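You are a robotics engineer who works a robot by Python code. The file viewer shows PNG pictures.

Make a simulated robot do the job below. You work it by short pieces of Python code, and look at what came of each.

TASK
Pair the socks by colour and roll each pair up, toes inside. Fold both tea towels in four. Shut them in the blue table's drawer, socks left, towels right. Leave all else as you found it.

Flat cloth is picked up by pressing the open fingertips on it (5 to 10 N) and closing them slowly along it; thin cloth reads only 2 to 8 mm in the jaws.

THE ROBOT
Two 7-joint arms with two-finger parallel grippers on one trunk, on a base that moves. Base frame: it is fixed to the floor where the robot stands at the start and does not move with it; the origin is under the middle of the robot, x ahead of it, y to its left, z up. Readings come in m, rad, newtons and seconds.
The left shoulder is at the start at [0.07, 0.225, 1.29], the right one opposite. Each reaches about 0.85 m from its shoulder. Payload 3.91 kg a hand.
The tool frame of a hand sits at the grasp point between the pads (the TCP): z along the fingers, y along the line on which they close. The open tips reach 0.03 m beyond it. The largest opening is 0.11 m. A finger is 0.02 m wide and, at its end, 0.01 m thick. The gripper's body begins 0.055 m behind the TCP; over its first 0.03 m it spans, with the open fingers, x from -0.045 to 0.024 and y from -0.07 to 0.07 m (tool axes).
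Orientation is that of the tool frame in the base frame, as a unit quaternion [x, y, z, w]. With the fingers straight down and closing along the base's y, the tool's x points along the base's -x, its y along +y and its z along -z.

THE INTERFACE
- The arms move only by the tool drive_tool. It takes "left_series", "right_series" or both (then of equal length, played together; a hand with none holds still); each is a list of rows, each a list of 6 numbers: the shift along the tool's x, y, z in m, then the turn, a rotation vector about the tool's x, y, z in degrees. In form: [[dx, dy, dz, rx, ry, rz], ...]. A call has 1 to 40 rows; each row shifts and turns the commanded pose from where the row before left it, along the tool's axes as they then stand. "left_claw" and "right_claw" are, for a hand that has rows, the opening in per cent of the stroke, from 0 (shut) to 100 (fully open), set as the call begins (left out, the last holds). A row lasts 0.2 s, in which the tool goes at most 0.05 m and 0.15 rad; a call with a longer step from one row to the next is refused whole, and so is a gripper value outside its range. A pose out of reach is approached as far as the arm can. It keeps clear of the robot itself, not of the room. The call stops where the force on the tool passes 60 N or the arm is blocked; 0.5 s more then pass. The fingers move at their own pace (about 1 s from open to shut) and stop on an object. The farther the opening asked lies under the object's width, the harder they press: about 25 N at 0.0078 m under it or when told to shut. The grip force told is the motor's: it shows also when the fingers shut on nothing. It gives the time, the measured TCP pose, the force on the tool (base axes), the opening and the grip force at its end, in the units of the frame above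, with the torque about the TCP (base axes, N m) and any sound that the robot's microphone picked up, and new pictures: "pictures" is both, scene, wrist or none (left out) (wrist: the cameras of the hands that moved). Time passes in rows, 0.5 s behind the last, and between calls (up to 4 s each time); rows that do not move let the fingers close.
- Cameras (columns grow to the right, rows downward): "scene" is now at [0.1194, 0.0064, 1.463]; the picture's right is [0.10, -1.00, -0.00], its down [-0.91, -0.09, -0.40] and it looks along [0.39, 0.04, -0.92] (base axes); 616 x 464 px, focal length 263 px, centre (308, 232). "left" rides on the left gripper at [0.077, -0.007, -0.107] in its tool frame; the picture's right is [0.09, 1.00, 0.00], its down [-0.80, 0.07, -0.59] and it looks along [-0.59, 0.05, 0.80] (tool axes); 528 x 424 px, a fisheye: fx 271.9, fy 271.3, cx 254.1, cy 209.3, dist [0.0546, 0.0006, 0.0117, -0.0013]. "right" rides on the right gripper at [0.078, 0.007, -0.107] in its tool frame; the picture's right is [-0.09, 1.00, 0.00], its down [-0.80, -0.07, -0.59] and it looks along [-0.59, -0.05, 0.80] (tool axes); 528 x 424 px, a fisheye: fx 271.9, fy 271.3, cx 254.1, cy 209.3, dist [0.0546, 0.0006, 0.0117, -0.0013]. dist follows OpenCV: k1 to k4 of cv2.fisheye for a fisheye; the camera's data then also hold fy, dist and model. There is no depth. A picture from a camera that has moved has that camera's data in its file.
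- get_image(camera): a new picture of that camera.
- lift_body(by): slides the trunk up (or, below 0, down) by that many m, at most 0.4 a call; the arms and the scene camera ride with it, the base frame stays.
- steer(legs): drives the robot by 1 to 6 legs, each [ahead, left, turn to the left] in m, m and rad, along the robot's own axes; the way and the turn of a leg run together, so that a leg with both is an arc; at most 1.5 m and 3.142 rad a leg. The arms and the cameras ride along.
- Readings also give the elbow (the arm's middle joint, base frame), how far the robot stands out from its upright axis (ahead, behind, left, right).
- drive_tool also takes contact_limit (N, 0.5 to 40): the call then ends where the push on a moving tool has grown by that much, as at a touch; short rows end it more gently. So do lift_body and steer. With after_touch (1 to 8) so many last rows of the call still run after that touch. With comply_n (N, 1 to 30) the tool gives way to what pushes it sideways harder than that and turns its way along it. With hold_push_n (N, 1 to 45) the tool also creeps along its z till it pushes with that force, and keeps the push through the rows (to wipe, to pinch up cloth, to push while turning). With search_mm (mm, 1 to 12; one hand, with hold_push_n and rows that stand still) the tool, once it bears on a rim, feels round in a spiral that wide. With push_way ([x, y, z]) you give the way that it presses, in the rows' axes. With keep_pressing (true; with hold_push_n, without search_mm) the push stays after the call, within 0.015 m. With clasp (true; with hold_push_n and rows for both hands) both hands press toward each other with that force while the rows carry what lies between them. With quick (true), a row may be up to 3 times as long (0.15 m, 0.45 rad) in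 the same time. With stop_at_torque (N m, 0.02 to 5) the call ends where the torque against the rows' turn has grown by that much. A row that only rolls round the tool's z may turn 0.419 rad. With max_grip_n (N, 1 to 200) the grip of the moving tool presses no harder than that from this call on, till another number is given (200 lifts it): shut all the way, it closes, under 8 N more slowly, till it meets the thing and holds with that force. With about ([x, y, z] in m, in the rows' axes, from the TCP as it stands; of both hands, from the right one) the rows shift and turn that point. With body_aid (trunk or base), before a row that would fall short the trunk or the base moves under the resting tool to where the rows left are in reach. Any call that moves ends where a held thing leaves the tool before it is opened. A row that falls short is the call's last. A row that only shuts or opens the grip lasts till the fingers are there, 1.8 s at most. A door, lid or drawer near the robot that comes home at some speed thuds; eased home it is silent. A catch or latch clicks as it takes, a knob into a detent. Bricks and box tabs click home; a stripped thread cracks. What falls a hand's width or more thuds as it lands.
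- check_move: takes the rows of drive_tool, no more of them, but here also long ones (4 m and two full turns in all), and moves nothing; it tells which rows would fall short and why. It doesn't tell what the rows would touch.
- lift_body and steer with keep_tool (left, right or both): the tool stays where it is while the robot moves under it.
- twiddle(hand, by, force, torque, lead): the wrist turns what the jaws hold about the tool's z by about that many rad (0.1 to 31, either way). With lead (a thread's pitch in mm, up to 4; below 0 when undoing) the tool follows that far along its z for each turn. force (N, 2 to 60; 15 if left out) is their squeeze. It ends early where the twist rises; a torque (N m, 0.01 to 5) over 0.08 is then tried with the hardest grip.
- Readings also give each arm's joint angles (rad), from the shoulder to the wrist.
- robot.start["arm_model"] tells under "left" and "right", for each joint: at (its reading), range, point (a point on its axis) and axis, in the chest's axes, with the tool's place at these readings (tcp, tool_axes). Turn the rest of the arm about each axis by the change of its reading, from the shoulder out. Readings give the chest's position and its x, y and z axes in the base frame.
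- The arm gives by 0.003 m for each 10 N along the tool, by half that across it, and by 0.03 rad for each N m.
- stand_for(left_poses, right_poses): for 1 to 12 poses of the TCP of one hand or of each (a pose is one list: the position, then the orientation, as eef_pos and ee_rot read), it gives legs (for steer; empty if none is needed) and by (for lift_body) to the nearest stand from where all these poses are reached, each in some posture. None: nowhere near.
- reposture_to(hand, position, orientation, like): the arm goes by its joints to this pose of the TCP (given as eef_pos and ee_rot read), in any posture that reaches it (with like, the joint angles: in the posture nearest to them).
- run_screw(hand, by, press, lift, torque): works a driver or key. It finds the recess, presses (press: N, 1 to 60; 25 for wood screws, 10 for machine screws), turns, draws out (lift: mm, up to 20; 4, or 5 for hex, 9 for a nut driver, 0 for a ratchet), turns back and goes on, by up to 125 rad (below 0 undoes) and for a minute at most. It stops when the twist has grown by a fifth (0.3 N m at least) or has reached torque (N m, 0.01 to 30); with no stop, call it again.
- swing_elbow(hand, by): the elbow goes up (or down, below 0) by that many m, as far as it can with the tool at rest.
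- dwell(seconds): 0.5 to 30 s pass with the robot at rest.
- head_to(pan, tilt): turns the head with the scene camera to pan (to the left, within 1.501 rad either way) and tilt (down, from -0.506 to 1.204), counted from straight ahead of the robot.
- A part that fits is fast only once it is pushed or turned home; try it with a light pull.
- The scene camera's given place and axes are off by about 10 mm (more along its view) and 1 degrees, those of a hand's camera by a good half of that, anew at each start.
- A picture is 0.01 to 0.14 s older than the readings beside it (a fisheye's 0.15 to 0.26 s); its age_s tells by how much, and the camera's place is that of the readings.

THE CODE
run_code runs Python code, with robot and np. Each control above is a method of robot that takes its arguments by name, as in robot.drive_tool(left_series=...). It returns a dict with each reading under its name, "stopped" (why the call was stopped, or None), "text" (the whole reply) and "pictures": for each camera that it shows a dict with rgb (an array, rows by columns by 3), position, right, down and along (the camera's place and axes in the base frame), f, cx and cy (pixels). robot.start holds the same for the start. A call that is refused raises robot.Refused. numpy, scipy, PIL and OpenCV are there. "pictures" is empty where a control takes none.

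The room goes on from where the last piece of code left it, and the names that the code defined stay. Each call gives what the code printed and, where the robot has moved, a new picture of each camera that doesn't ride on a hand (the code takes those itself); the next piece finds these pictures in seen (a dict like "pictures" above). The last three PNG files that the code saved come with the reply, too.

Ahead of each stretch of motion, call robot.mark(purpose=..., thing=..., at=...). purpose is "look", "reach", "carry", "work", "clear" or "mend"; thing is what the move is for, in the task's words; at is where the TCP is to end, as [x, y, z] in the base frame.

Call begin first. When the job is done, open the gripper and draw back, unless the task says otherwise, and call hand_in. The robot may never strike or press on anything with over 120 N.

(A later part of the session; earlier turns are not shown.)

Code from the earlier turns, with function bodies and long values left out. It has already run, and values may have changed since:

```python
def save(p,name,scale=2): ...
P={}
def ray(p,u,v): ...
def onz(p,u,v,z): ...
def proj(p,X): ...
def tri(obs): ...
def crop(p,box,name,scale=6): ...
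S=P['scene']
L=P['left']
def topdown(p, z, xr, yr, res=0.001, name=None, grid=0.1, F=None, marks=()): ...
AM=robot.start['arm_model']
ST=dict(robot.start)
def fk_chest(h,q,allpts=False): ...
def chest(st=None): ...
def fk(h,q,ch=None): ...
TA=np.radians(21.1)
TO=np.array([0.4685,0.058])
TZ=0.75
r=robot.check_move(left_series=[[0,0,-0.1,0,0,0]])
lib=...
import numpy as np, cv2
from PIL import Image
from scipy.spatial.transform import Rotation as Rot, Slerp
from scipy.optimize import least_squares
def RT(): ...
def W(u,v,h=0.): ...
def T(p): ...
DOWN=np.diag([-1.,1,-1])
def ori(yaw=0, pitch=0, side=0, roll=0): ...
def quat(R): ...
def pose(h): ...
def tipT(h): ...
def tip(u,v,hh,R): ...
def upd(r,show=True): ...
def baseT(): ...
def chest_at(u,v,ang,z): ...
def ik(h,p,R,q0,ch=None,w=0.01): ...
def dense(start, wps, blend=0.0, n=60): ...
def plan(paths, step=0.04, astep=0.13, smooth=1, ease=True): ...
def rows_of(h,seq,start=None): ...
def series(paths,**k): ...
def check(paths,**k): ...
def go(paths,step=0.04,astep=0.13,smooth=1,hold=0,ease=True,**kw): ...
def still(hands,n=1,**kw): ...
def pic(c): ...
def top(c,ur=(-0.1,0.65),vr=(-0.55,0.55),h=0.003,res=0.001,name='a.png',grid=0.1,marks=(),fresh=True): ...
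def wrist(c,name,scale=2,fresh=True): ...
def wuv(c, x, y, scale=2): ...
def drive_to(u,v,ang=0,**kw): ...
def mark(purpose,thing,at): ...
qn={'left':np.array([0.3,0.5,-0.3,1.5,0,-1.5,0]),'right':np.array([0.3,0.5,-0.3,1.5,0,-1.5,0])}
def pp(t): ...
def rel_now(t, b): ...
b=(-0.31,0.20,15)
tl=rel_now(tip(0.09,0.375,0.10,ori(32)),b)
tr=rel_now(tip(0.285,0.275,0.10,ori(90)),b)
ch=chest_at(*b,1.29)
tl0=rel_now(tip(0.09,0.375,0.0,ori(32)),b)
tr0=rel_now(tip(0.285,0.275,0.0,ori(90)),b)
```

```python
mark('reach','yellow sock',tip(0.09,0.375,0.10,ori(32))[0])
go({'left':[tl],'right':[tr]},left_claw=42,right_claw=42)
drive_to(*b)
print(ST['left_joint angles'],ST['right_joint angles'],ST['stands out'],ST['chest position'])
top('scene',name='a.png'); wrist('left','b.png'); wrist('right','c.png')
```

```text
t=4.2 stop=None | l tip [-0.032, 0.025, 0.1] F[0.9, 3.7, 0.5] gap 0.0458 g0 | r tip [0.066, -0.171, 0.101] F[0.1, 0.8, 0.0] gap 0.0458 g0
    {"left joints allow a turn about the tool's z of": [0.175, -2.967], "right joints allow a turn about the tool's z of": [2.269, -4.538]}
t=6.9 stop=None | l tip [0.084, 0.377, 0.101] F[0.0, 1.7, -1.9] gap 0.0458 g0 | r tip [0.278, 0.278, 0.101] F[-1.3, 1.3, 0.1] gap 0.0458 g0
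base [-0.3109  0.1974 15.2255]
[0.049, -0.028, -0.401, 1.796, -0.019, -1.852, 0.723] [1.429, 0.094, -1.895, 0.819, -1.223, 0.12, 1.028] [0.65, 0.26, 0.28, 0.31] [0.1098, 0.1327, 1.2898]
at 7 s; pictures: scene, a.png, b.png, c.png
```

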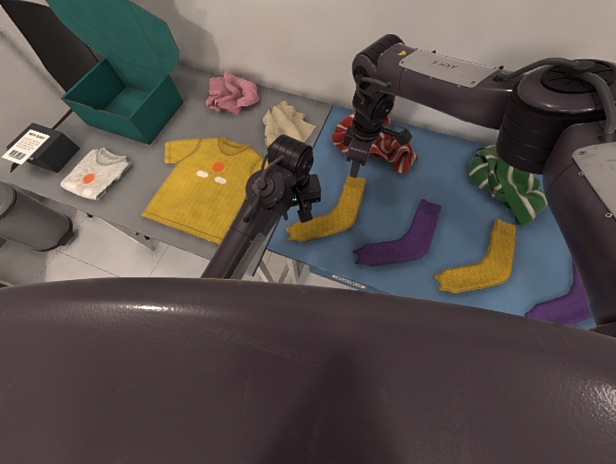

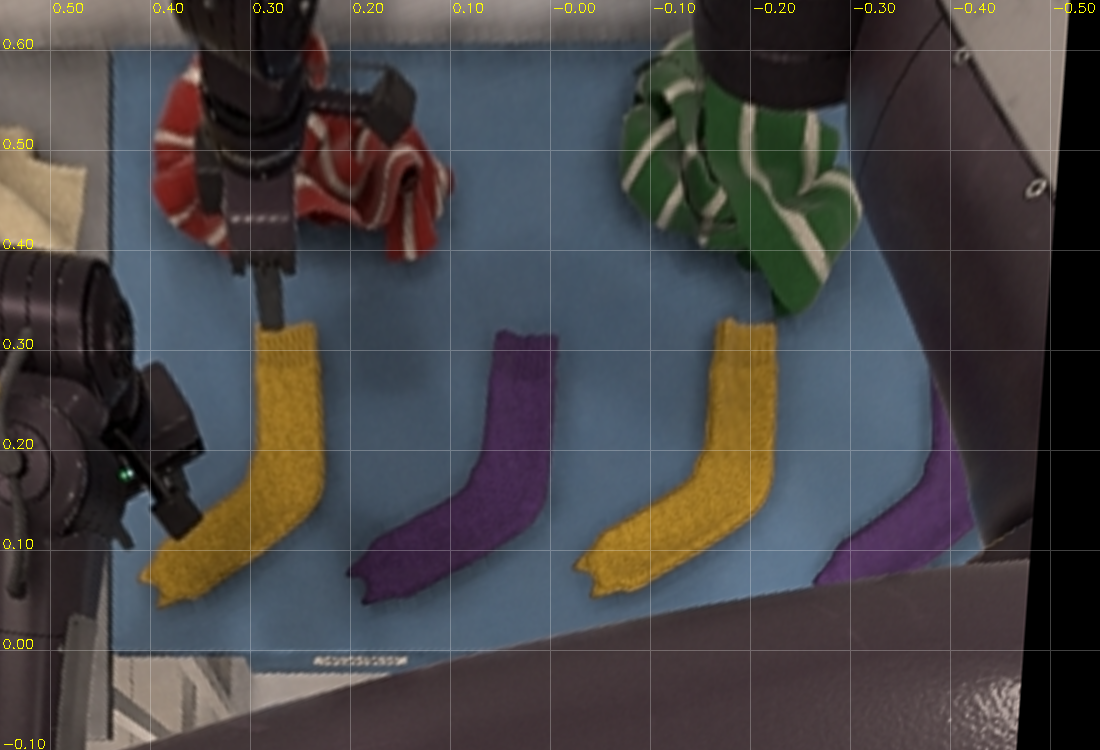

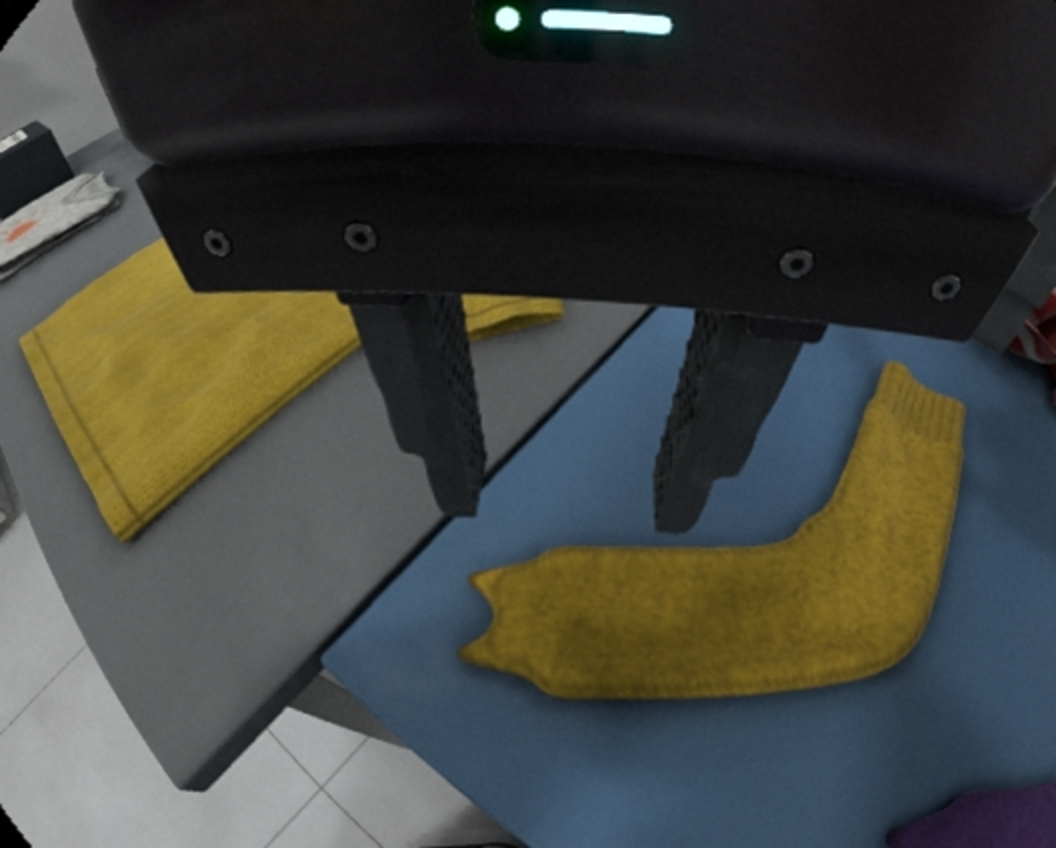

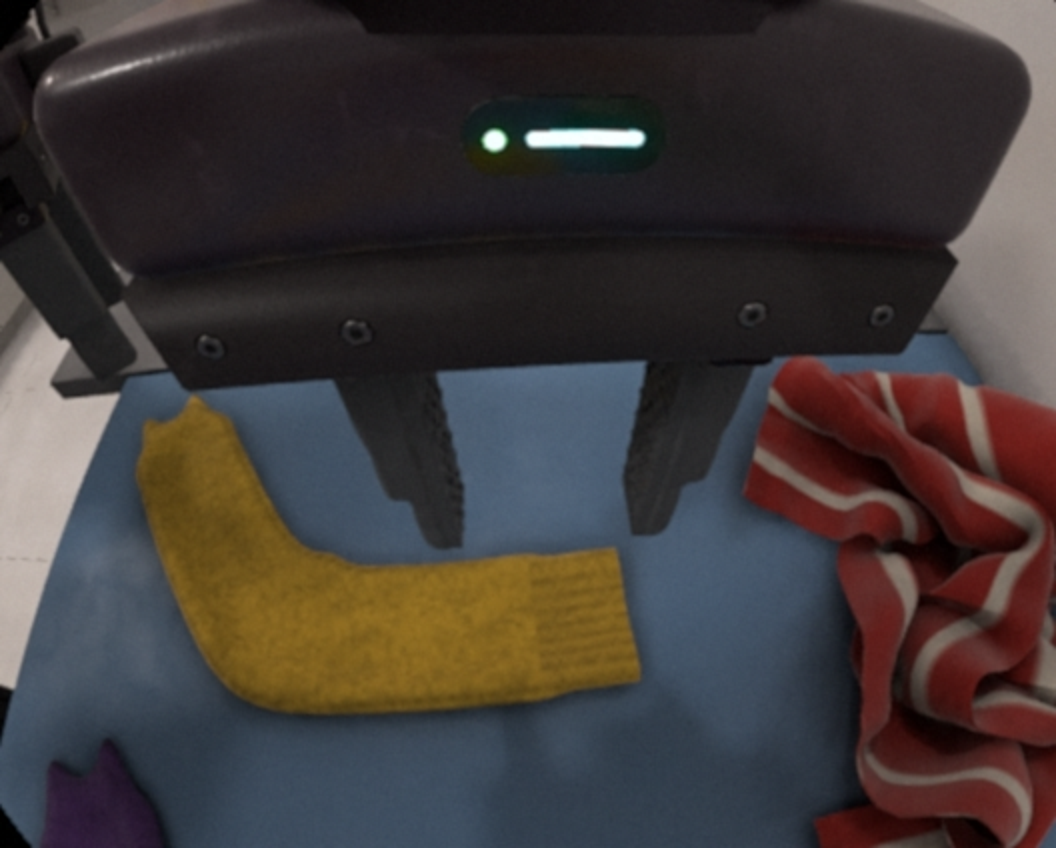

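```python
L=P['left'];R=P['right'];S=P['scene']
for nm,a,c in [('toe1',(470,577),(193,397)),('toe2',(460,656),(145,421)),('cuff1',(886,363),(616,548)),('cuff2',(964,403),(640,680)),('corner',(322,659),(127,378))]:
    X,e=tri([(L,*wuv('left',*a)),(R,*wuv('right',*c))]); print(nm,T(X),e,T(onz(L,*wuv('left',*a),TZ+0.003)),T(onz(R,*wuv('right',*c),TZ+0.003)))
a=top('left',(0,0.4),(0.15,0.5),res=0.0006,name=None,grid=0.05,fresh=False);c=top('right',(0,0.4),(0.15,0.5),res=0.0006,name=None,grid=0.05,fresh=False)
Image.fromarray(np.hstack([a,c])).save('a.png')
```

```text
toe1 [0.07   0.4074 0.0117] [array([0.1, 0.2]), array([ 0.1, -0.1])] [0.0717 0.4103 0.003 ] [0.0622 0.4156 0.003 ]
toe2 [0.041  0.388  0.0143] [array([0.7, 1.6]), array([ 0.6, -1. ])] [0.0411 0.3895 0.003 ] [0.0296 0.3991 0.003 ]
cuff1 [0.309  0.2901 0.027 ] [array([-0.2, -0.5]), array([-0.3,  0.8])] [0.3424 0.2862 0.003 ] [0.3128 0.2996 0.003 ]
cuff2 [0.3108 0.2347 0.0288] [array([-0.8, -1.3]), array([-0.8,  2.3])] [0.3477 0.2246 0.003 ] [0.3145 0.2371 0.003 ]
corner [-0.0001  0.4346  0.0073] [array([0.5, 1.3]), array([ 0.4, -0.7])] [-0.0011  0.4354  0.003 ] [-0.0051  0.4404  0.003 ]
at 7 s; pictures: a.png
```

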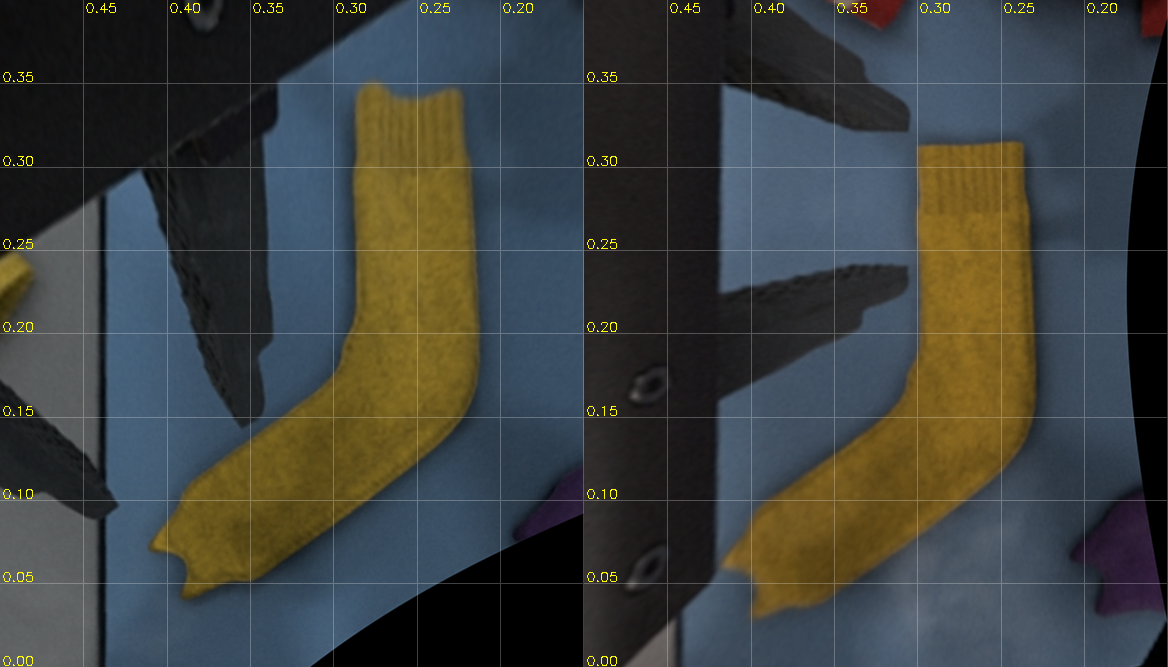

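```python
gl=(0.085,0.356); gr=(0.269,0.264)
mark('reach','yellow sock',tip(*gl,0.01,ori(35))[0])
go({'left':[tip(*gl,0.032,ori(35))],'right':[tip(*gr,0.035,ori(90))]},step=0.03)
r=still(['left','right'],8,hold_push_n=7); print(r['text'])
wrist('left','b.png'); wrist('right','c.png')
```

```text
t=8.0 stop=None | l tip [0.085, 0.356, 0.032] F[-1.0, -0.3, -1.5] gap 0.0458 g0 | r tip [0.269, 0.264, 0.035] F[-0.1, 2.2, 0.5] gap 0.0458 g0
    {"left joints allow a turn about the tool's z of": [0.698, -3.316], "right joints allow a turn about the tool's z of": [4.538, -4.363]}
t=10.1 stop=None | l tip [0.085, 0.356, 0.012] F[-2.8, -0.1, 10.1] gap 0.0458 g0 | r tip [0.268, 0.264, 0.02] F[-1.8, 1.1, 1.3] gap 0.0458 g0
    {'left_mean force': [-1.57, -0.36, 2.27], 'right_mean force': [-1.24, 1.41, 0.8], "left joints allow a turn about the tool's z of": [5.061, -2.618], "right joints allow a turn about the tool's z of": [4.363, -4.363]}
time_s: 10.1
left_eef_pos: [0.42, 0.4208, 0.792]
left_ee_rot: [-0.47, 0.883, 0.0, 0.001]
left_force: [-2.6, -1.1, 10.1]
left_mean force: [-1.57, -0.36, 2.27]
left_wrist_torque: [0.12, -0.04, 0.14]
left_finger_gap: 0.0458
left_grasp_force: 0.0
left_joint angles: [0.04, -0.017, -0.468, 1.56, 0.021, -1.599, 0.794]
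left_elbow: [0.062, 0.358, 0.991]
right_eef_pos: [0.6238, 0.4007, 0.8004]
right_ee_rot: [0.826, -0.564, 0.0, 0.001]
right_force: [-2.1, 0.4, 1.3]
right_mean force: [-1.24, 1.41, 0.8]
right_wrist_torque: [-0.1, -0.15, 0.07]
right_finger_gap: 0.0458
right_grasp_force: 0.1
right_joint angles: [1.272, 0.042, -1.948, 0.658, -1.094, 0.106, 0.96]
right_elbow: [0.521, 0.163, 1.194]
left joints allow a turn about the tool's z of: [5.061, -2.618]
right joints allow a turn about the tool's z of: [4.363, -4.363]
trunk travel left (down, up): [-0.785, 0.155]
robot x, y, heading: [0.1074, 0.1303, 0.634]
stands out: [0.64, 0.26, 0.29, 0.3]
chest position: [0.1086, 0.1315, 1.2898]
chest axes: [[0.8067, 0.591, -0.0029], [-0.591, 0.8067, 0.0002], [0.0024, 0.0016, 1.0]]
head pan, tilt: [0.098, 1.161]
at 10 s; pictures: scene, b.png, c.png
```

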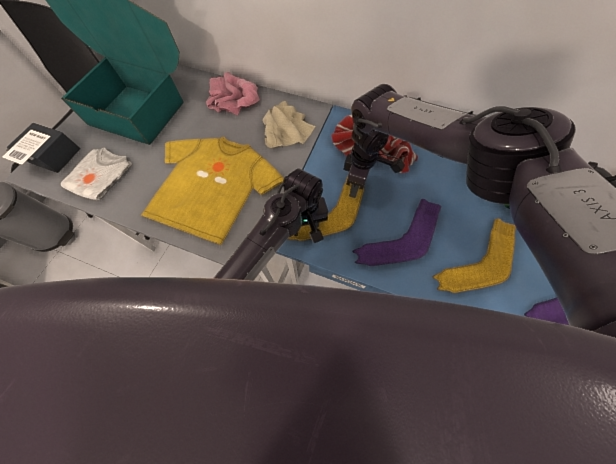

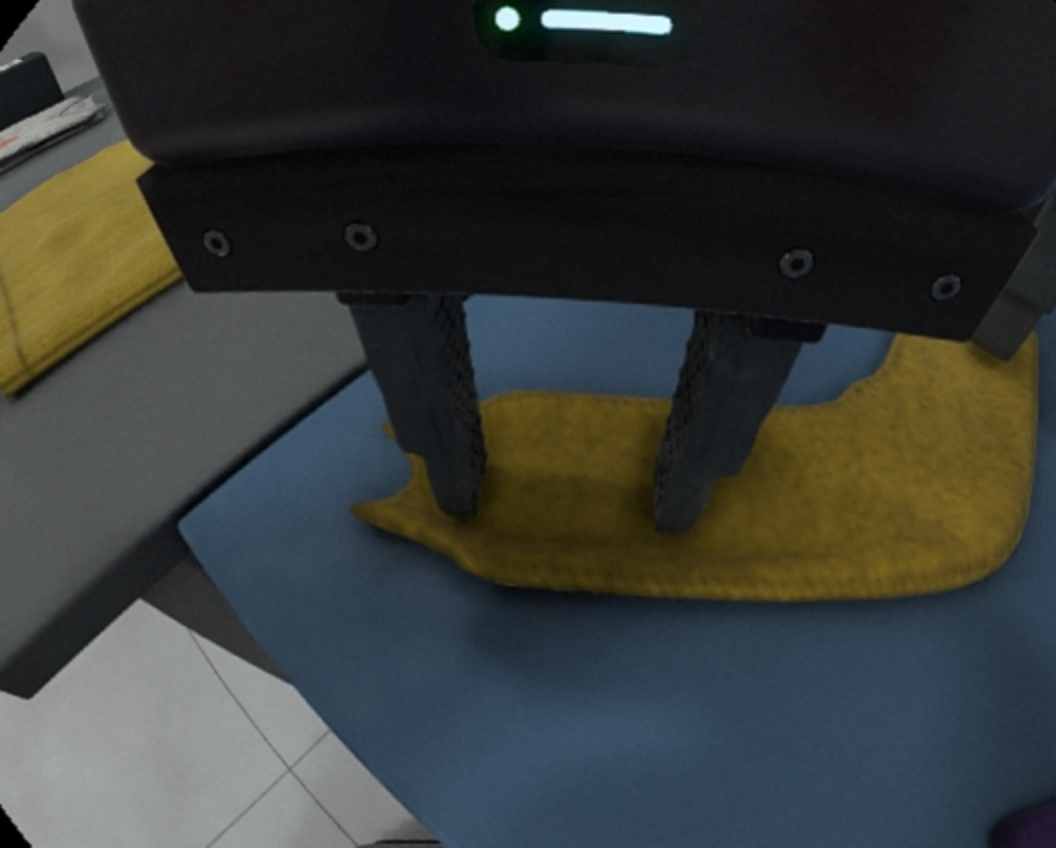

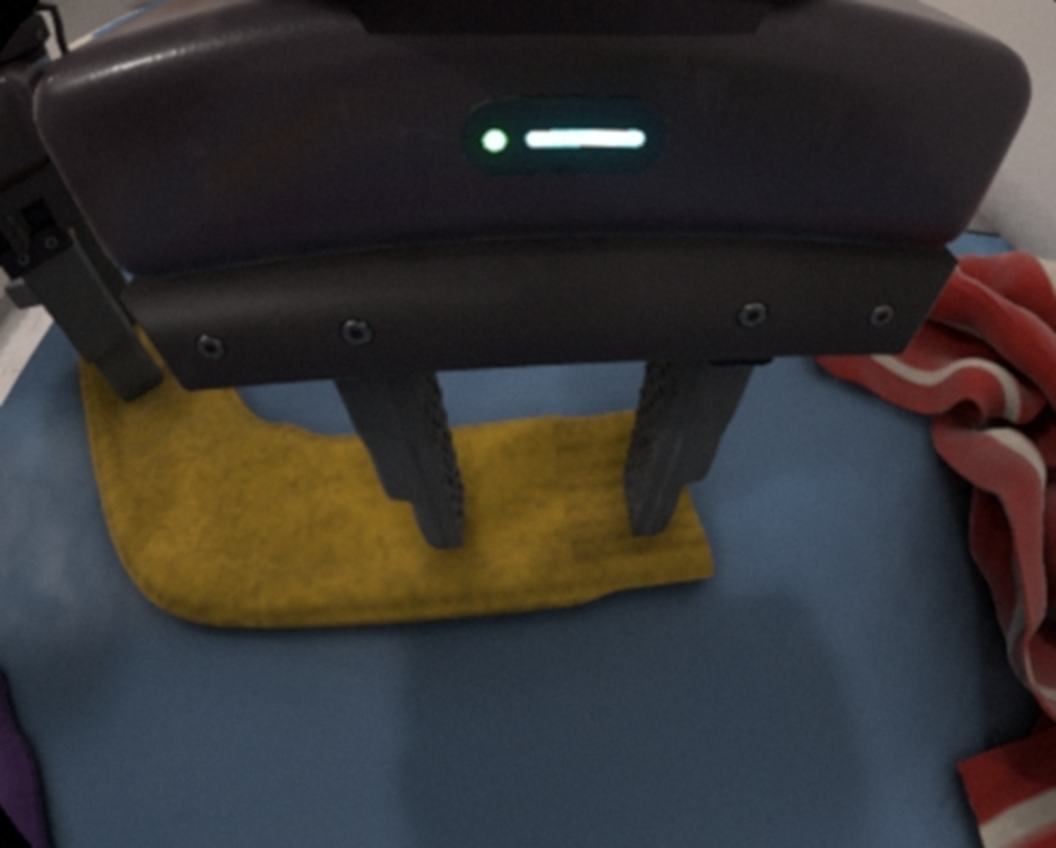

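```python
go({'right':[tip(*gr,0.011,ori(90))]},step=0.01)
r=still(['left','right'],8,hold_push_n=7,left_claw=0,right_claw=0,max_grip_n=7)
top('scene',name='a.png');wrist('left','b.png'); wrist('right','c.png')
```

```text
t=10.7 stop=None | l tip [0.085, 0.356, 0.012] F[-1.8, 0.1, 9.6] gap 0.0458 g0 | r tip [0.27, 0.264, 0.013] F[0.6, 0.7, 3.1] gap 0.0458 g0
    {"right joints allow a turn about the tool's z of": [4.363, -4.363]}
t=15.8 stop=None | l tip [0.086, 0.355, 0.012] F[1.1, 1.1, 7.0] gap 0.0039 g8 | r tip [0.269, 0.266, 0.013] F[-2.4, 2.6, 7.6] gap 0.0039 g8
    {'left_mean force': [0.43, 0.79, 7.15], 'right_mean force': [-3.08, 1.64, 7.01], "left joints allow a turn about the tool's z of": [5.061, -2.618], "right joints allow a turn about the tool's z of": [4.363, -4.363]}
at 16 s; pictures: scene, a.png, b.png, c.png
```

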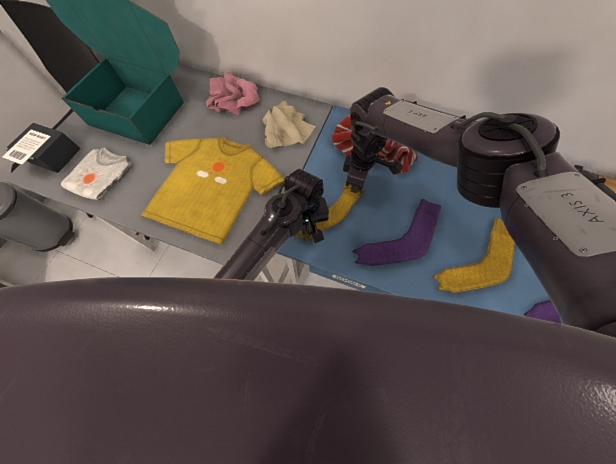

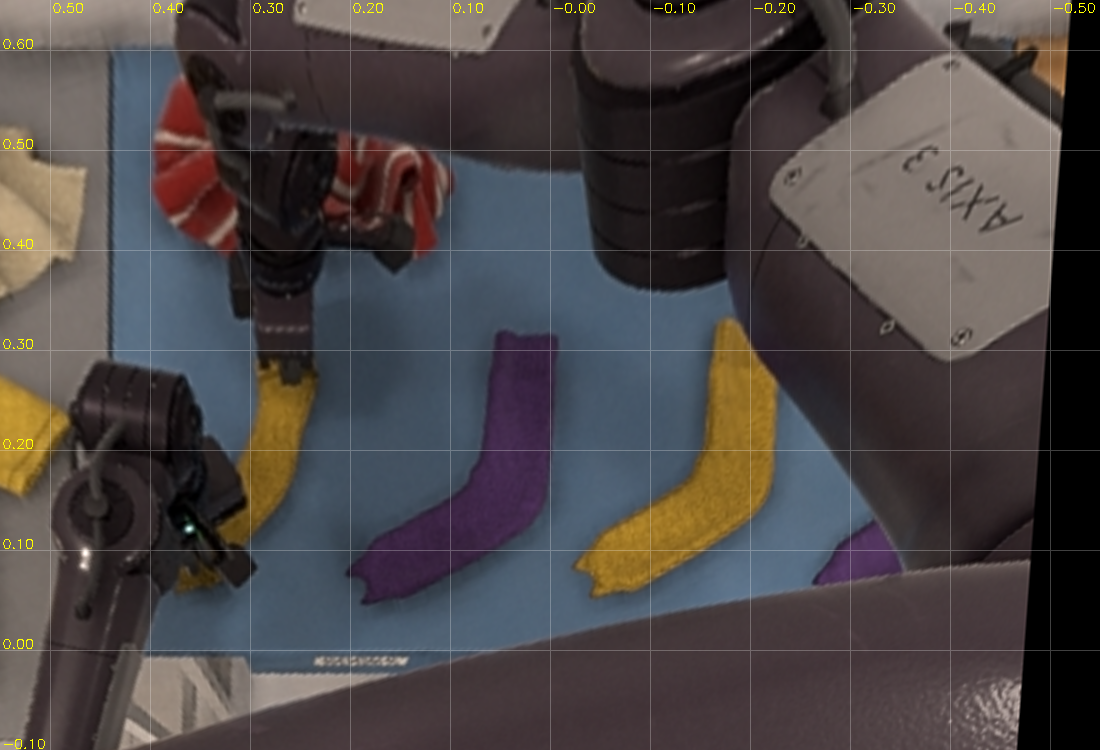

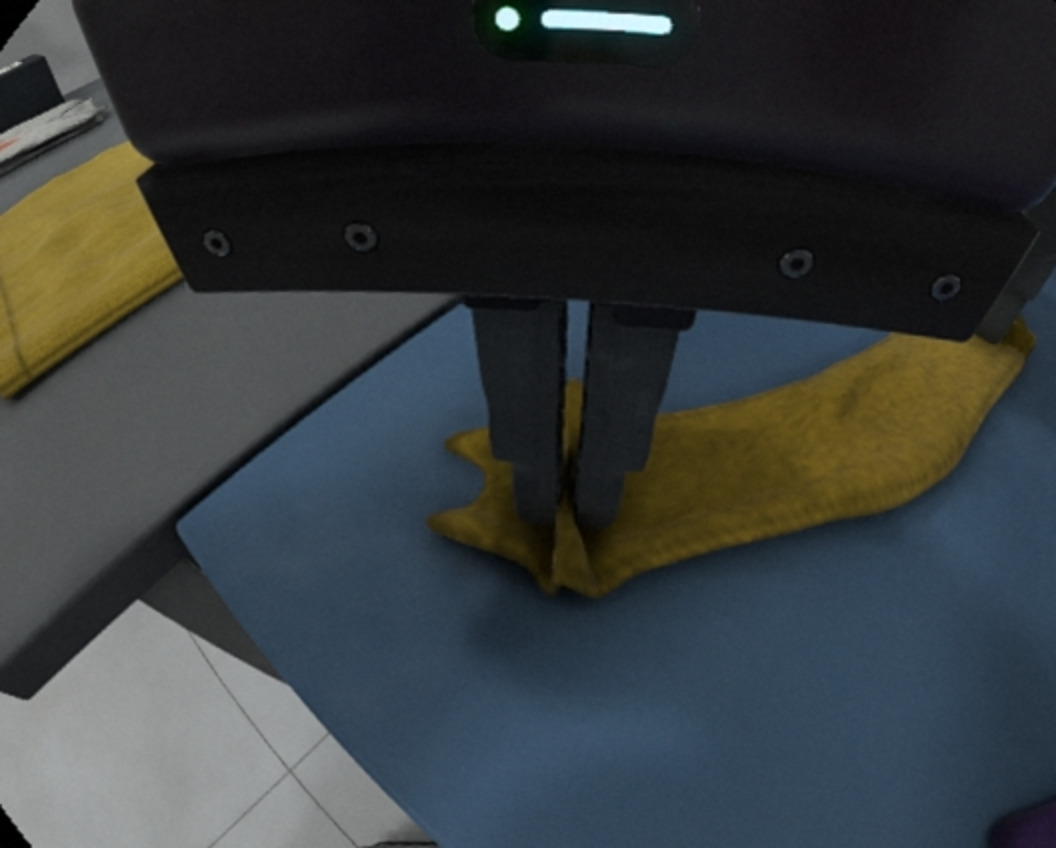

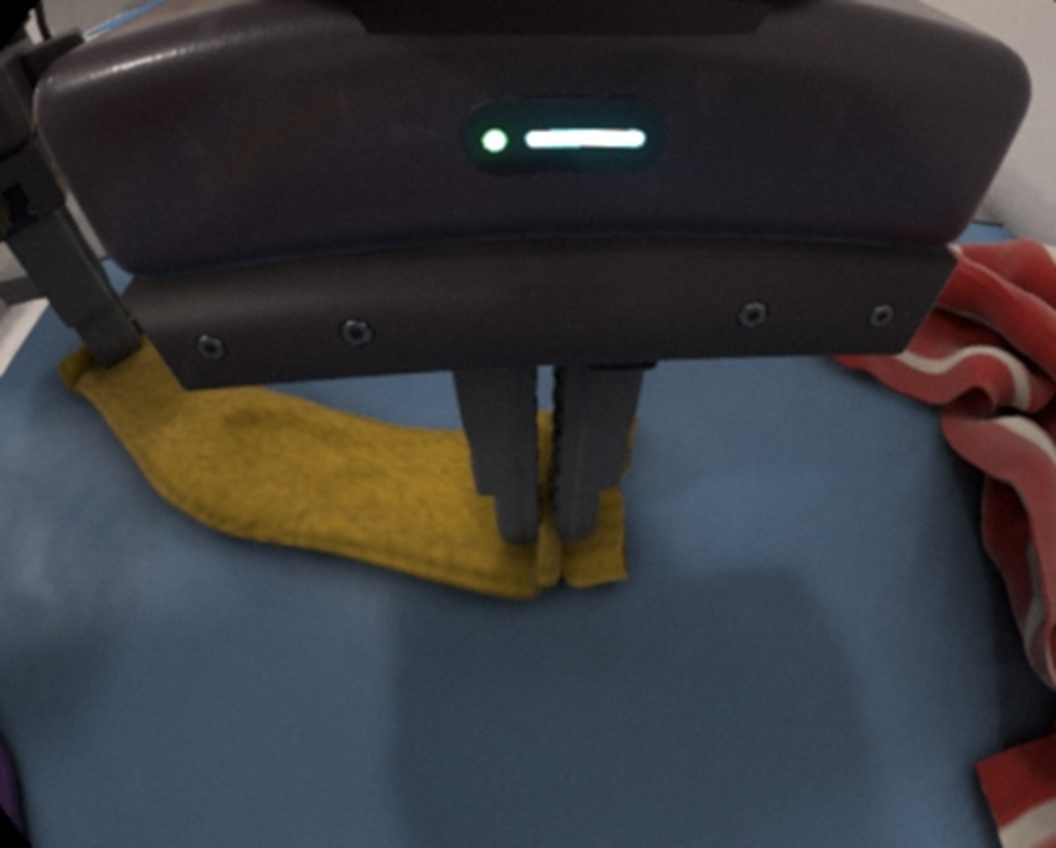

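```python
fd=np.array([0.574,-0.819])
gl2=np.array(gl)+0.017*fd; gr2=np.array(gr)+np.array([-0.017,0])
mark('carry','yellow sock',tip(gl2[0]+0.005,gl2[1]-0.44,0.025,ori(35))[0])
go({'left':[tip(*gl2,0.075,ori(35))],'right':[tip(*gr2,0.075,ori(90))]},step=0.025,max_grip_n=15)
top('scene',name='a.png',h=0.015);wrist('left','b.png'); wrist('right','c.png')
```

```text
t=17.2 stop=None | l tip [0.094, 0.343, 0.072] F[0.5, 1.8, 1.0] gap 0.0034 g14 | r tip [0.252, 0.262, 0.073] F[-2.3, 1.9, -0.5] gap 0.0036 g14
    {"left joints allow a turn about the tool's z of": [0.524, -3.142], "right joints allow a turn about the tool's z of": [2.269, -4.538]}
at 17 s; pictures: scene, a.png, b.png, c.png
```

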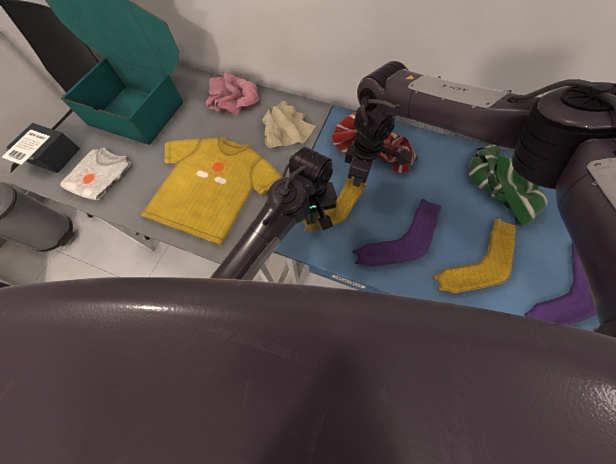

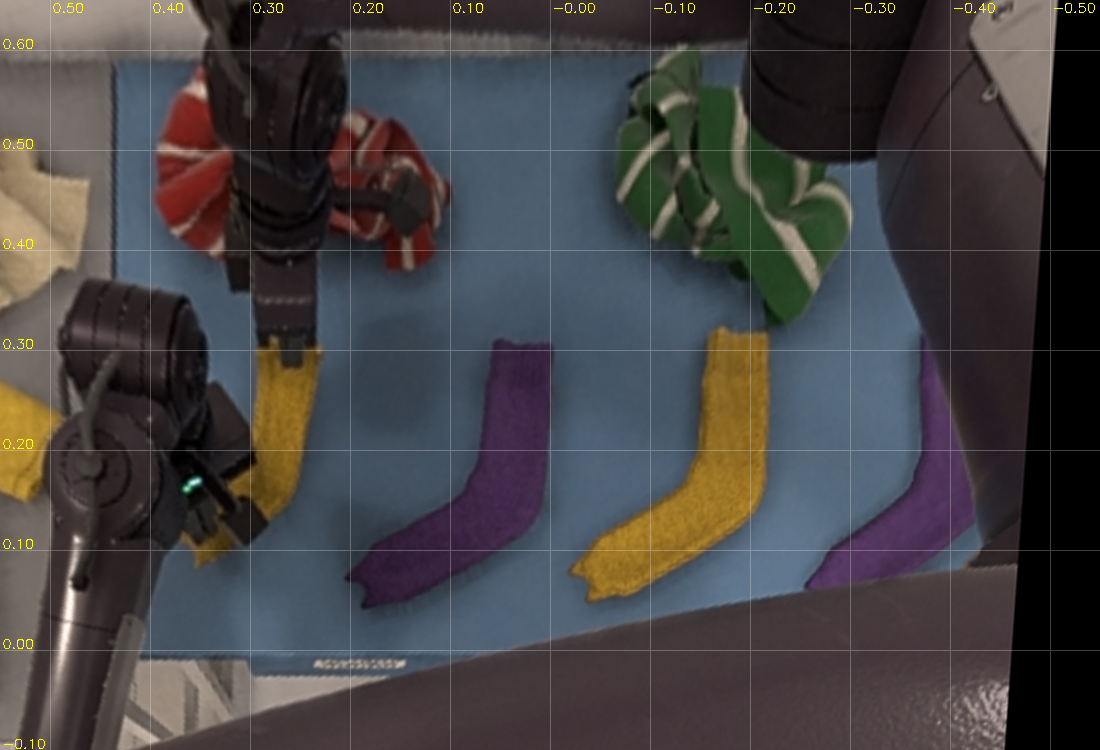

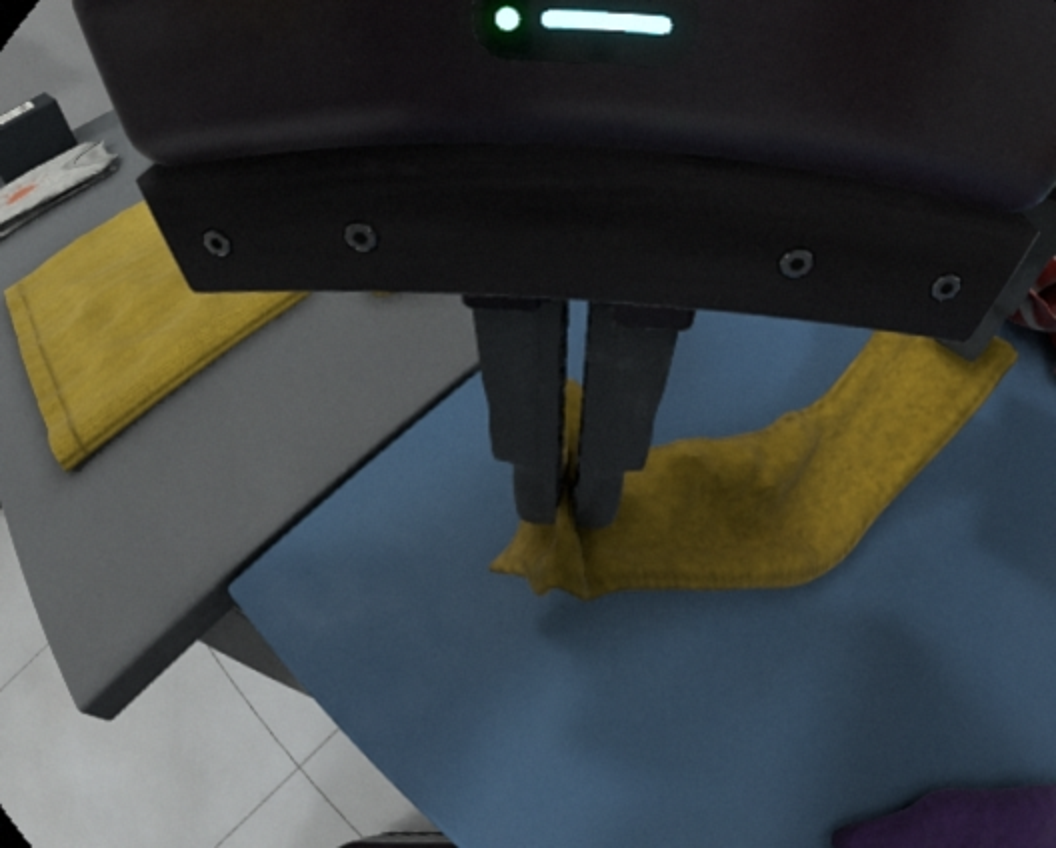

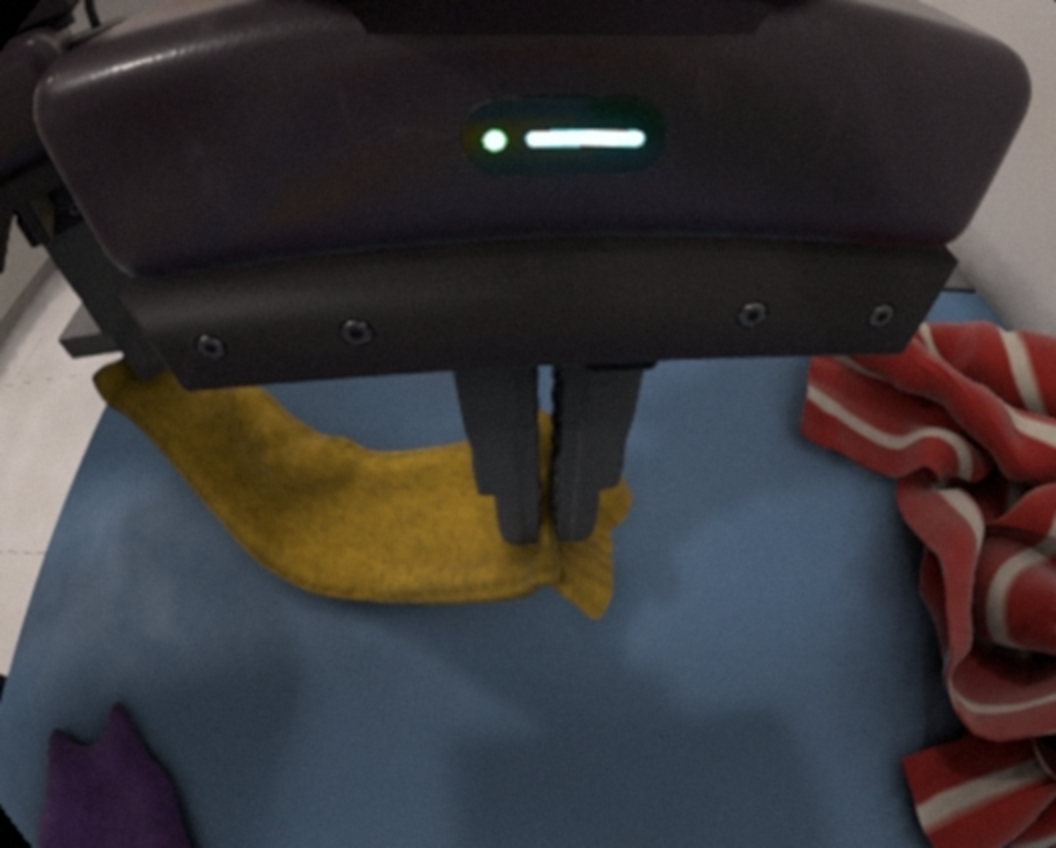

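```python
Sy=P['scene']
path={'left':[tip(*gl2,0.125,ori(35))],'right':[tip(*gr2,0.125,ori(90))]}
r=check(path)
if 'every row' in r['text']:
    go(path,step=0.03)
else:
    upd(robot.lift_body(by=0.055))
b=baseT()
drive_to(b[0]-0.008,b[1]-0.475,15)
top('scene',name='a.png',h=0.02);wrist('left','b.png'); wrist('right','c.png')
```

```text
check 2 rows: every row is in reach
t=18.5 stop=None | l tip [0.095, 0.343, 0.124] F[-0.5, 2.4, 0.2] gap 0.0034 g14 | r tip [0.252, 0.264, 0.125] F[-1.0, 2.0, 0.2] gap 0.0036 g14
    {"left joints allow a turn about the tool's z of": [0.349, -2.793], "right joints allow a turn about the tool's z of": [1.92, -4.538]}
t=22.1 stop=None | l tip [0.085, -0.122, 0.125] F[-0.0, 3.0, 0.4] gap 0.0034 g14 | r tip [0.242, -0.2, 0.125] F[-0.5, 1.9, -0.6] gap 0.0036 g14
base [-0.3224 -0.2649 15.2828]
at 25 s; pictures: scene, a.png, b.png, c.png
```

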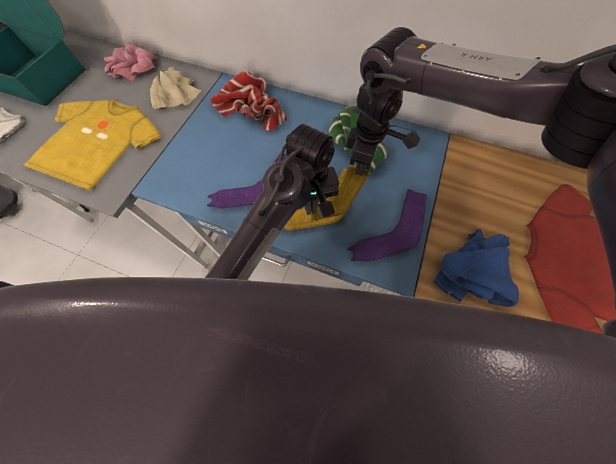

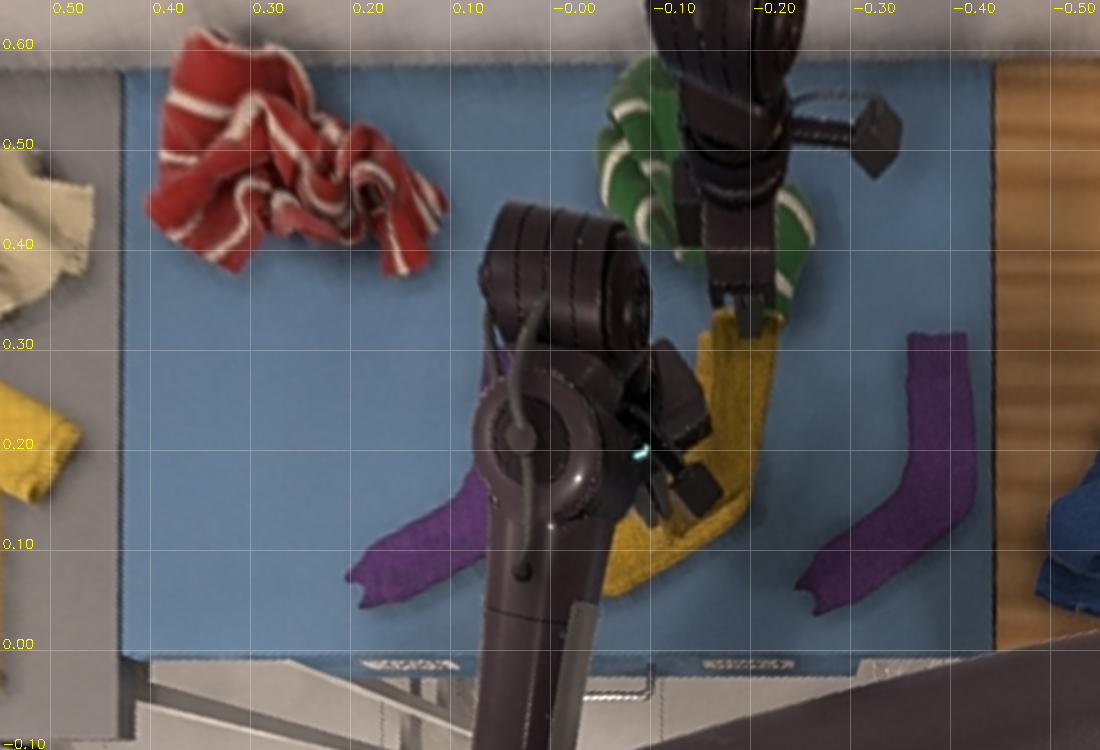

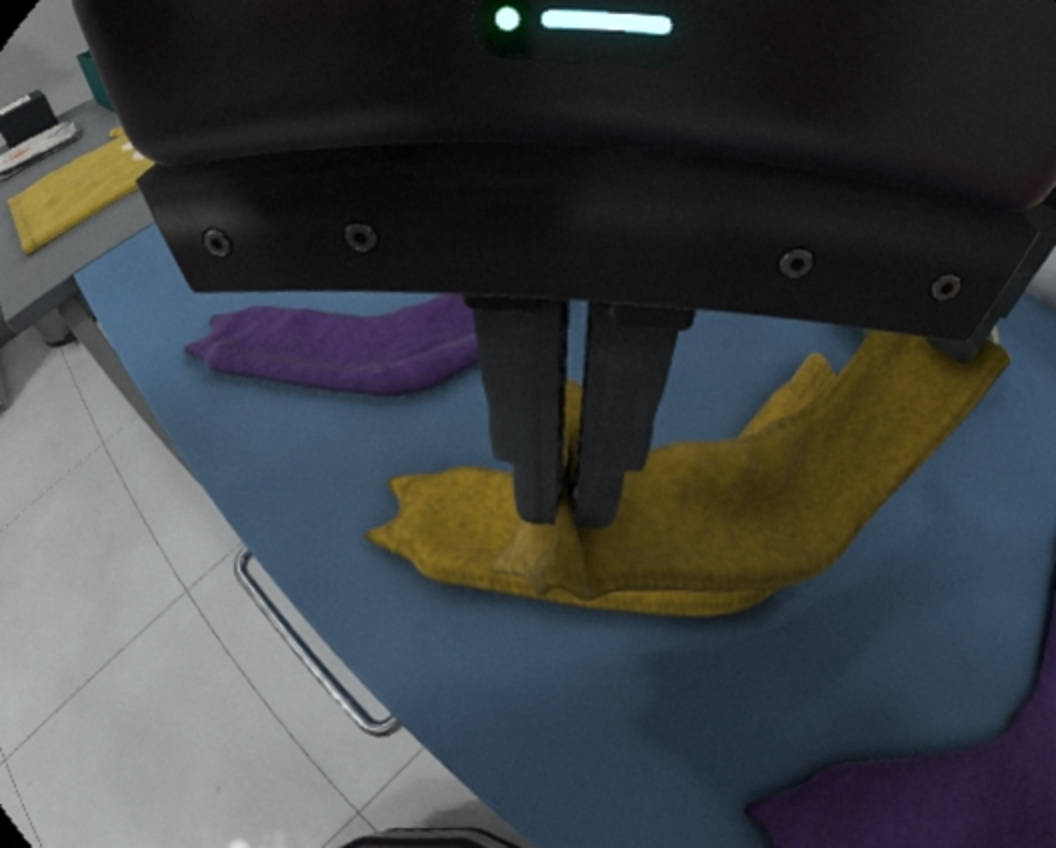

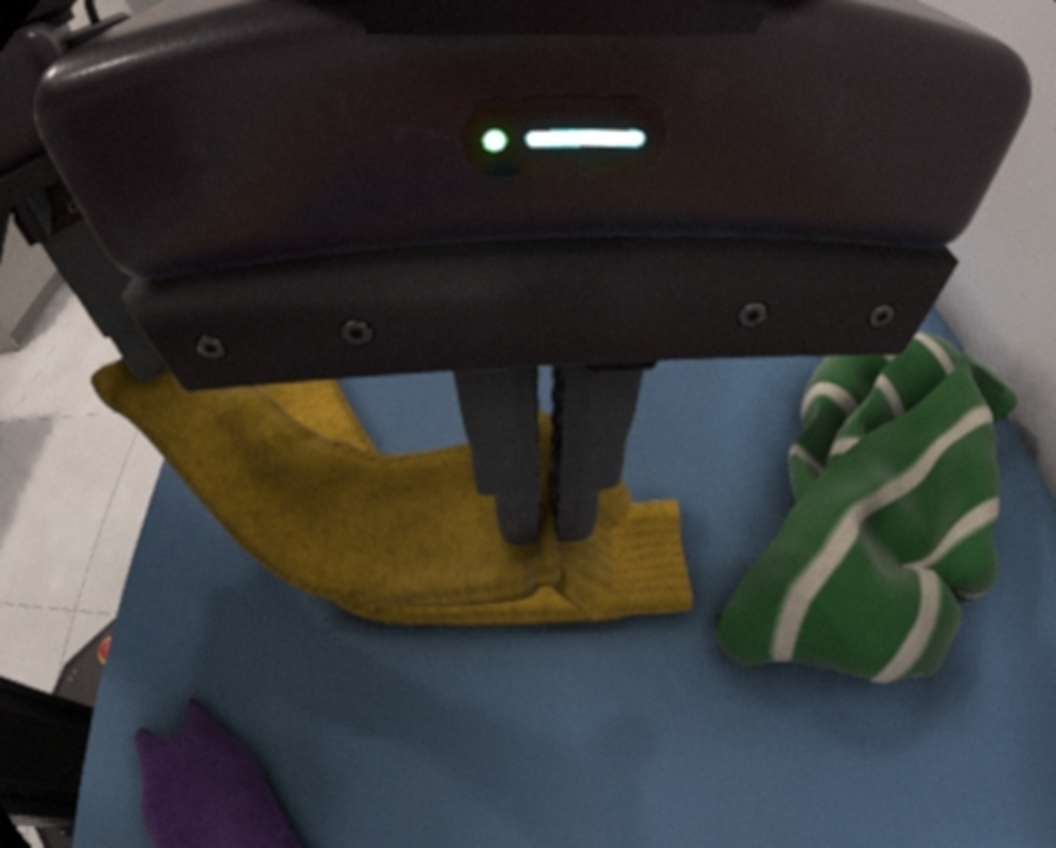

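```python
L=P['left'];R=P['right']
for nm,c,a in [('toe1','left',(390,479)),('toe2','left',(367,535)),('cuff1','right',(678,501)),('cuff2','right',(692,609)),('heel out','right',(360,618)),('heel out L','left',(735,614))]:
    print(nm,T(onz(P[c],*wuv(c,*a),TZ+(0.014 if 'toe' in nm else 0.022))))
print(tipT('left'),tipT('right'))
a=top('left',(0,0.4),(-0.3,0.05),h=0.018,res=0.0006,name=None,grid=0.05,fresh=False);c=top('right',(0,0.4),(-0.3,0.05),h=0.018,res=0.0006,name=None,grid=0.05,fresh=False)
Image.fromarray(np.hstack([a,c])).save('a.png')
```

```text
toe1 [ 0.0835 -0.0132  0.014 ]
toe2 [ 0.0532 -0.0297  0.014 ]
cuff1 [ 0.3134 -0.1521  0.022 ]
cuff2 [ 0.3086 -0.2091  0.022 ]
heel out [ 0.1562 -0.2023  0.022 ]
heel out L [ 0.1361 -0.1945  0.022 ]
[ 0.0847 -0.1223  0.1247] [ 0.2422 -0.1996  0.1247]
at 25 s; pictures: a.png
```

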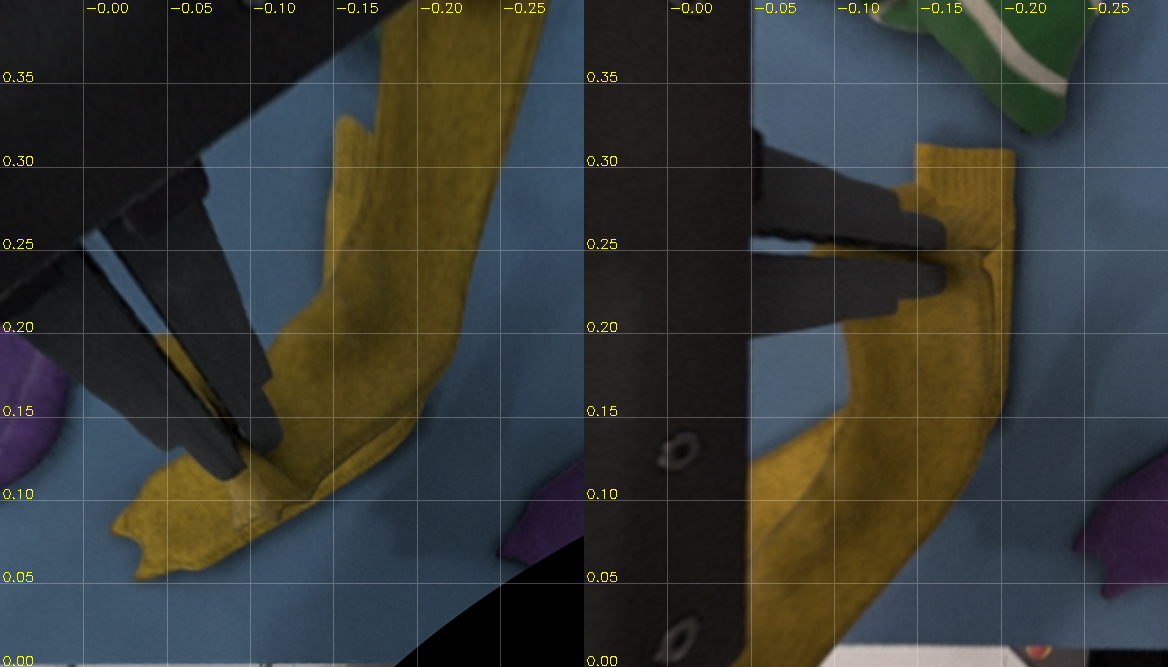

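```python
def curve_match(pa,pt,pb,poly):
    # best match of a point in pa with a polyline in pb
    best=None
    poly=np.array(poly,float)
    for i in range(len(poly)-1):
        for t in np.linspace(0,1,30):
            q=poly[i]*(1-t)+poly[i+1]*t
            X,e=tri([(pa,*pt),(pb,*q)]); s=np.abs(e).sum()
            if best is None or s<best[0]: best=(s,T(X))
    return best
polyR=[wuv('right',*a) for a in [(100,390),(170,475),(240,550),(300,590),(380,607),(480,603),(540,587)]]
for a in [(700,592),(780,582),(825,568),(860,525),(920,460)]:
    print(a,curve_match(L,wuv('left',*a),R,polyR))
```

```text
(700, 592) (np.float64(0.1), array([ 0.1001, -0.1739,  0.0991]))
(780, 582) (np.float64(0.2), array([ 0.1478, -0.2007,  0.05  ]))
(825, 568) (np.float64(2.8), array([ 0.1495, -0.2091,  0.0767]))
(860, 525) (np.float64(0.0), array([ 0.1749, -0.2144,  0.0787]))
(920, 460) (np.float64(0.1), array([ 0.2066, -0.2223,  0.0976]))
at 25 s; pictures: none, as the robot has not moved
```

```python
fd=np.array([0.5,-0.866]); el=np.array([0.104,-0.083]); er=np.array([0.250,-0.178])
l0=tipT('left')[:2]; r0=tipT('right')[:2]
mark('carry','yellow sock',tip(*el,0.024,ori(30))[0])
go({'left':[tip(*(l0*0.8+el*0.2),0.09,ori(34)),tip(*(el-0.006*fd),0.05,ori(30)),tip(*el,0.024,ori(30))],
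    'right':[tip(*(r0*0.8+er*0.2),0.09,ori(89)),tip(*(er+[0.006,0]),0.05,ori(87)),tip(*er,0.024,ori(87))]},step=0.018)
top('scene',name='a.png',h=0.02);wrist('left','b.png'); wrist('right','c.png')
```

```text
t=26.9 stop=None | l tip [0.104, -0.083, 0.024] F[1.9, 2.5, 0.2] gap 0.0034 g14 | r tip [0.251, -0.177, 0.024] F[-0.1, 2.2, 0.0] gap 0.0036 g14
    {"left joints allow a turn about the tool's z of": [4.887, -2.793], "right joints allow a turn about the tool's z of": [4.189, -4.538]}
at 27 s; pictures: scene, a.png, b.png, c.png
```

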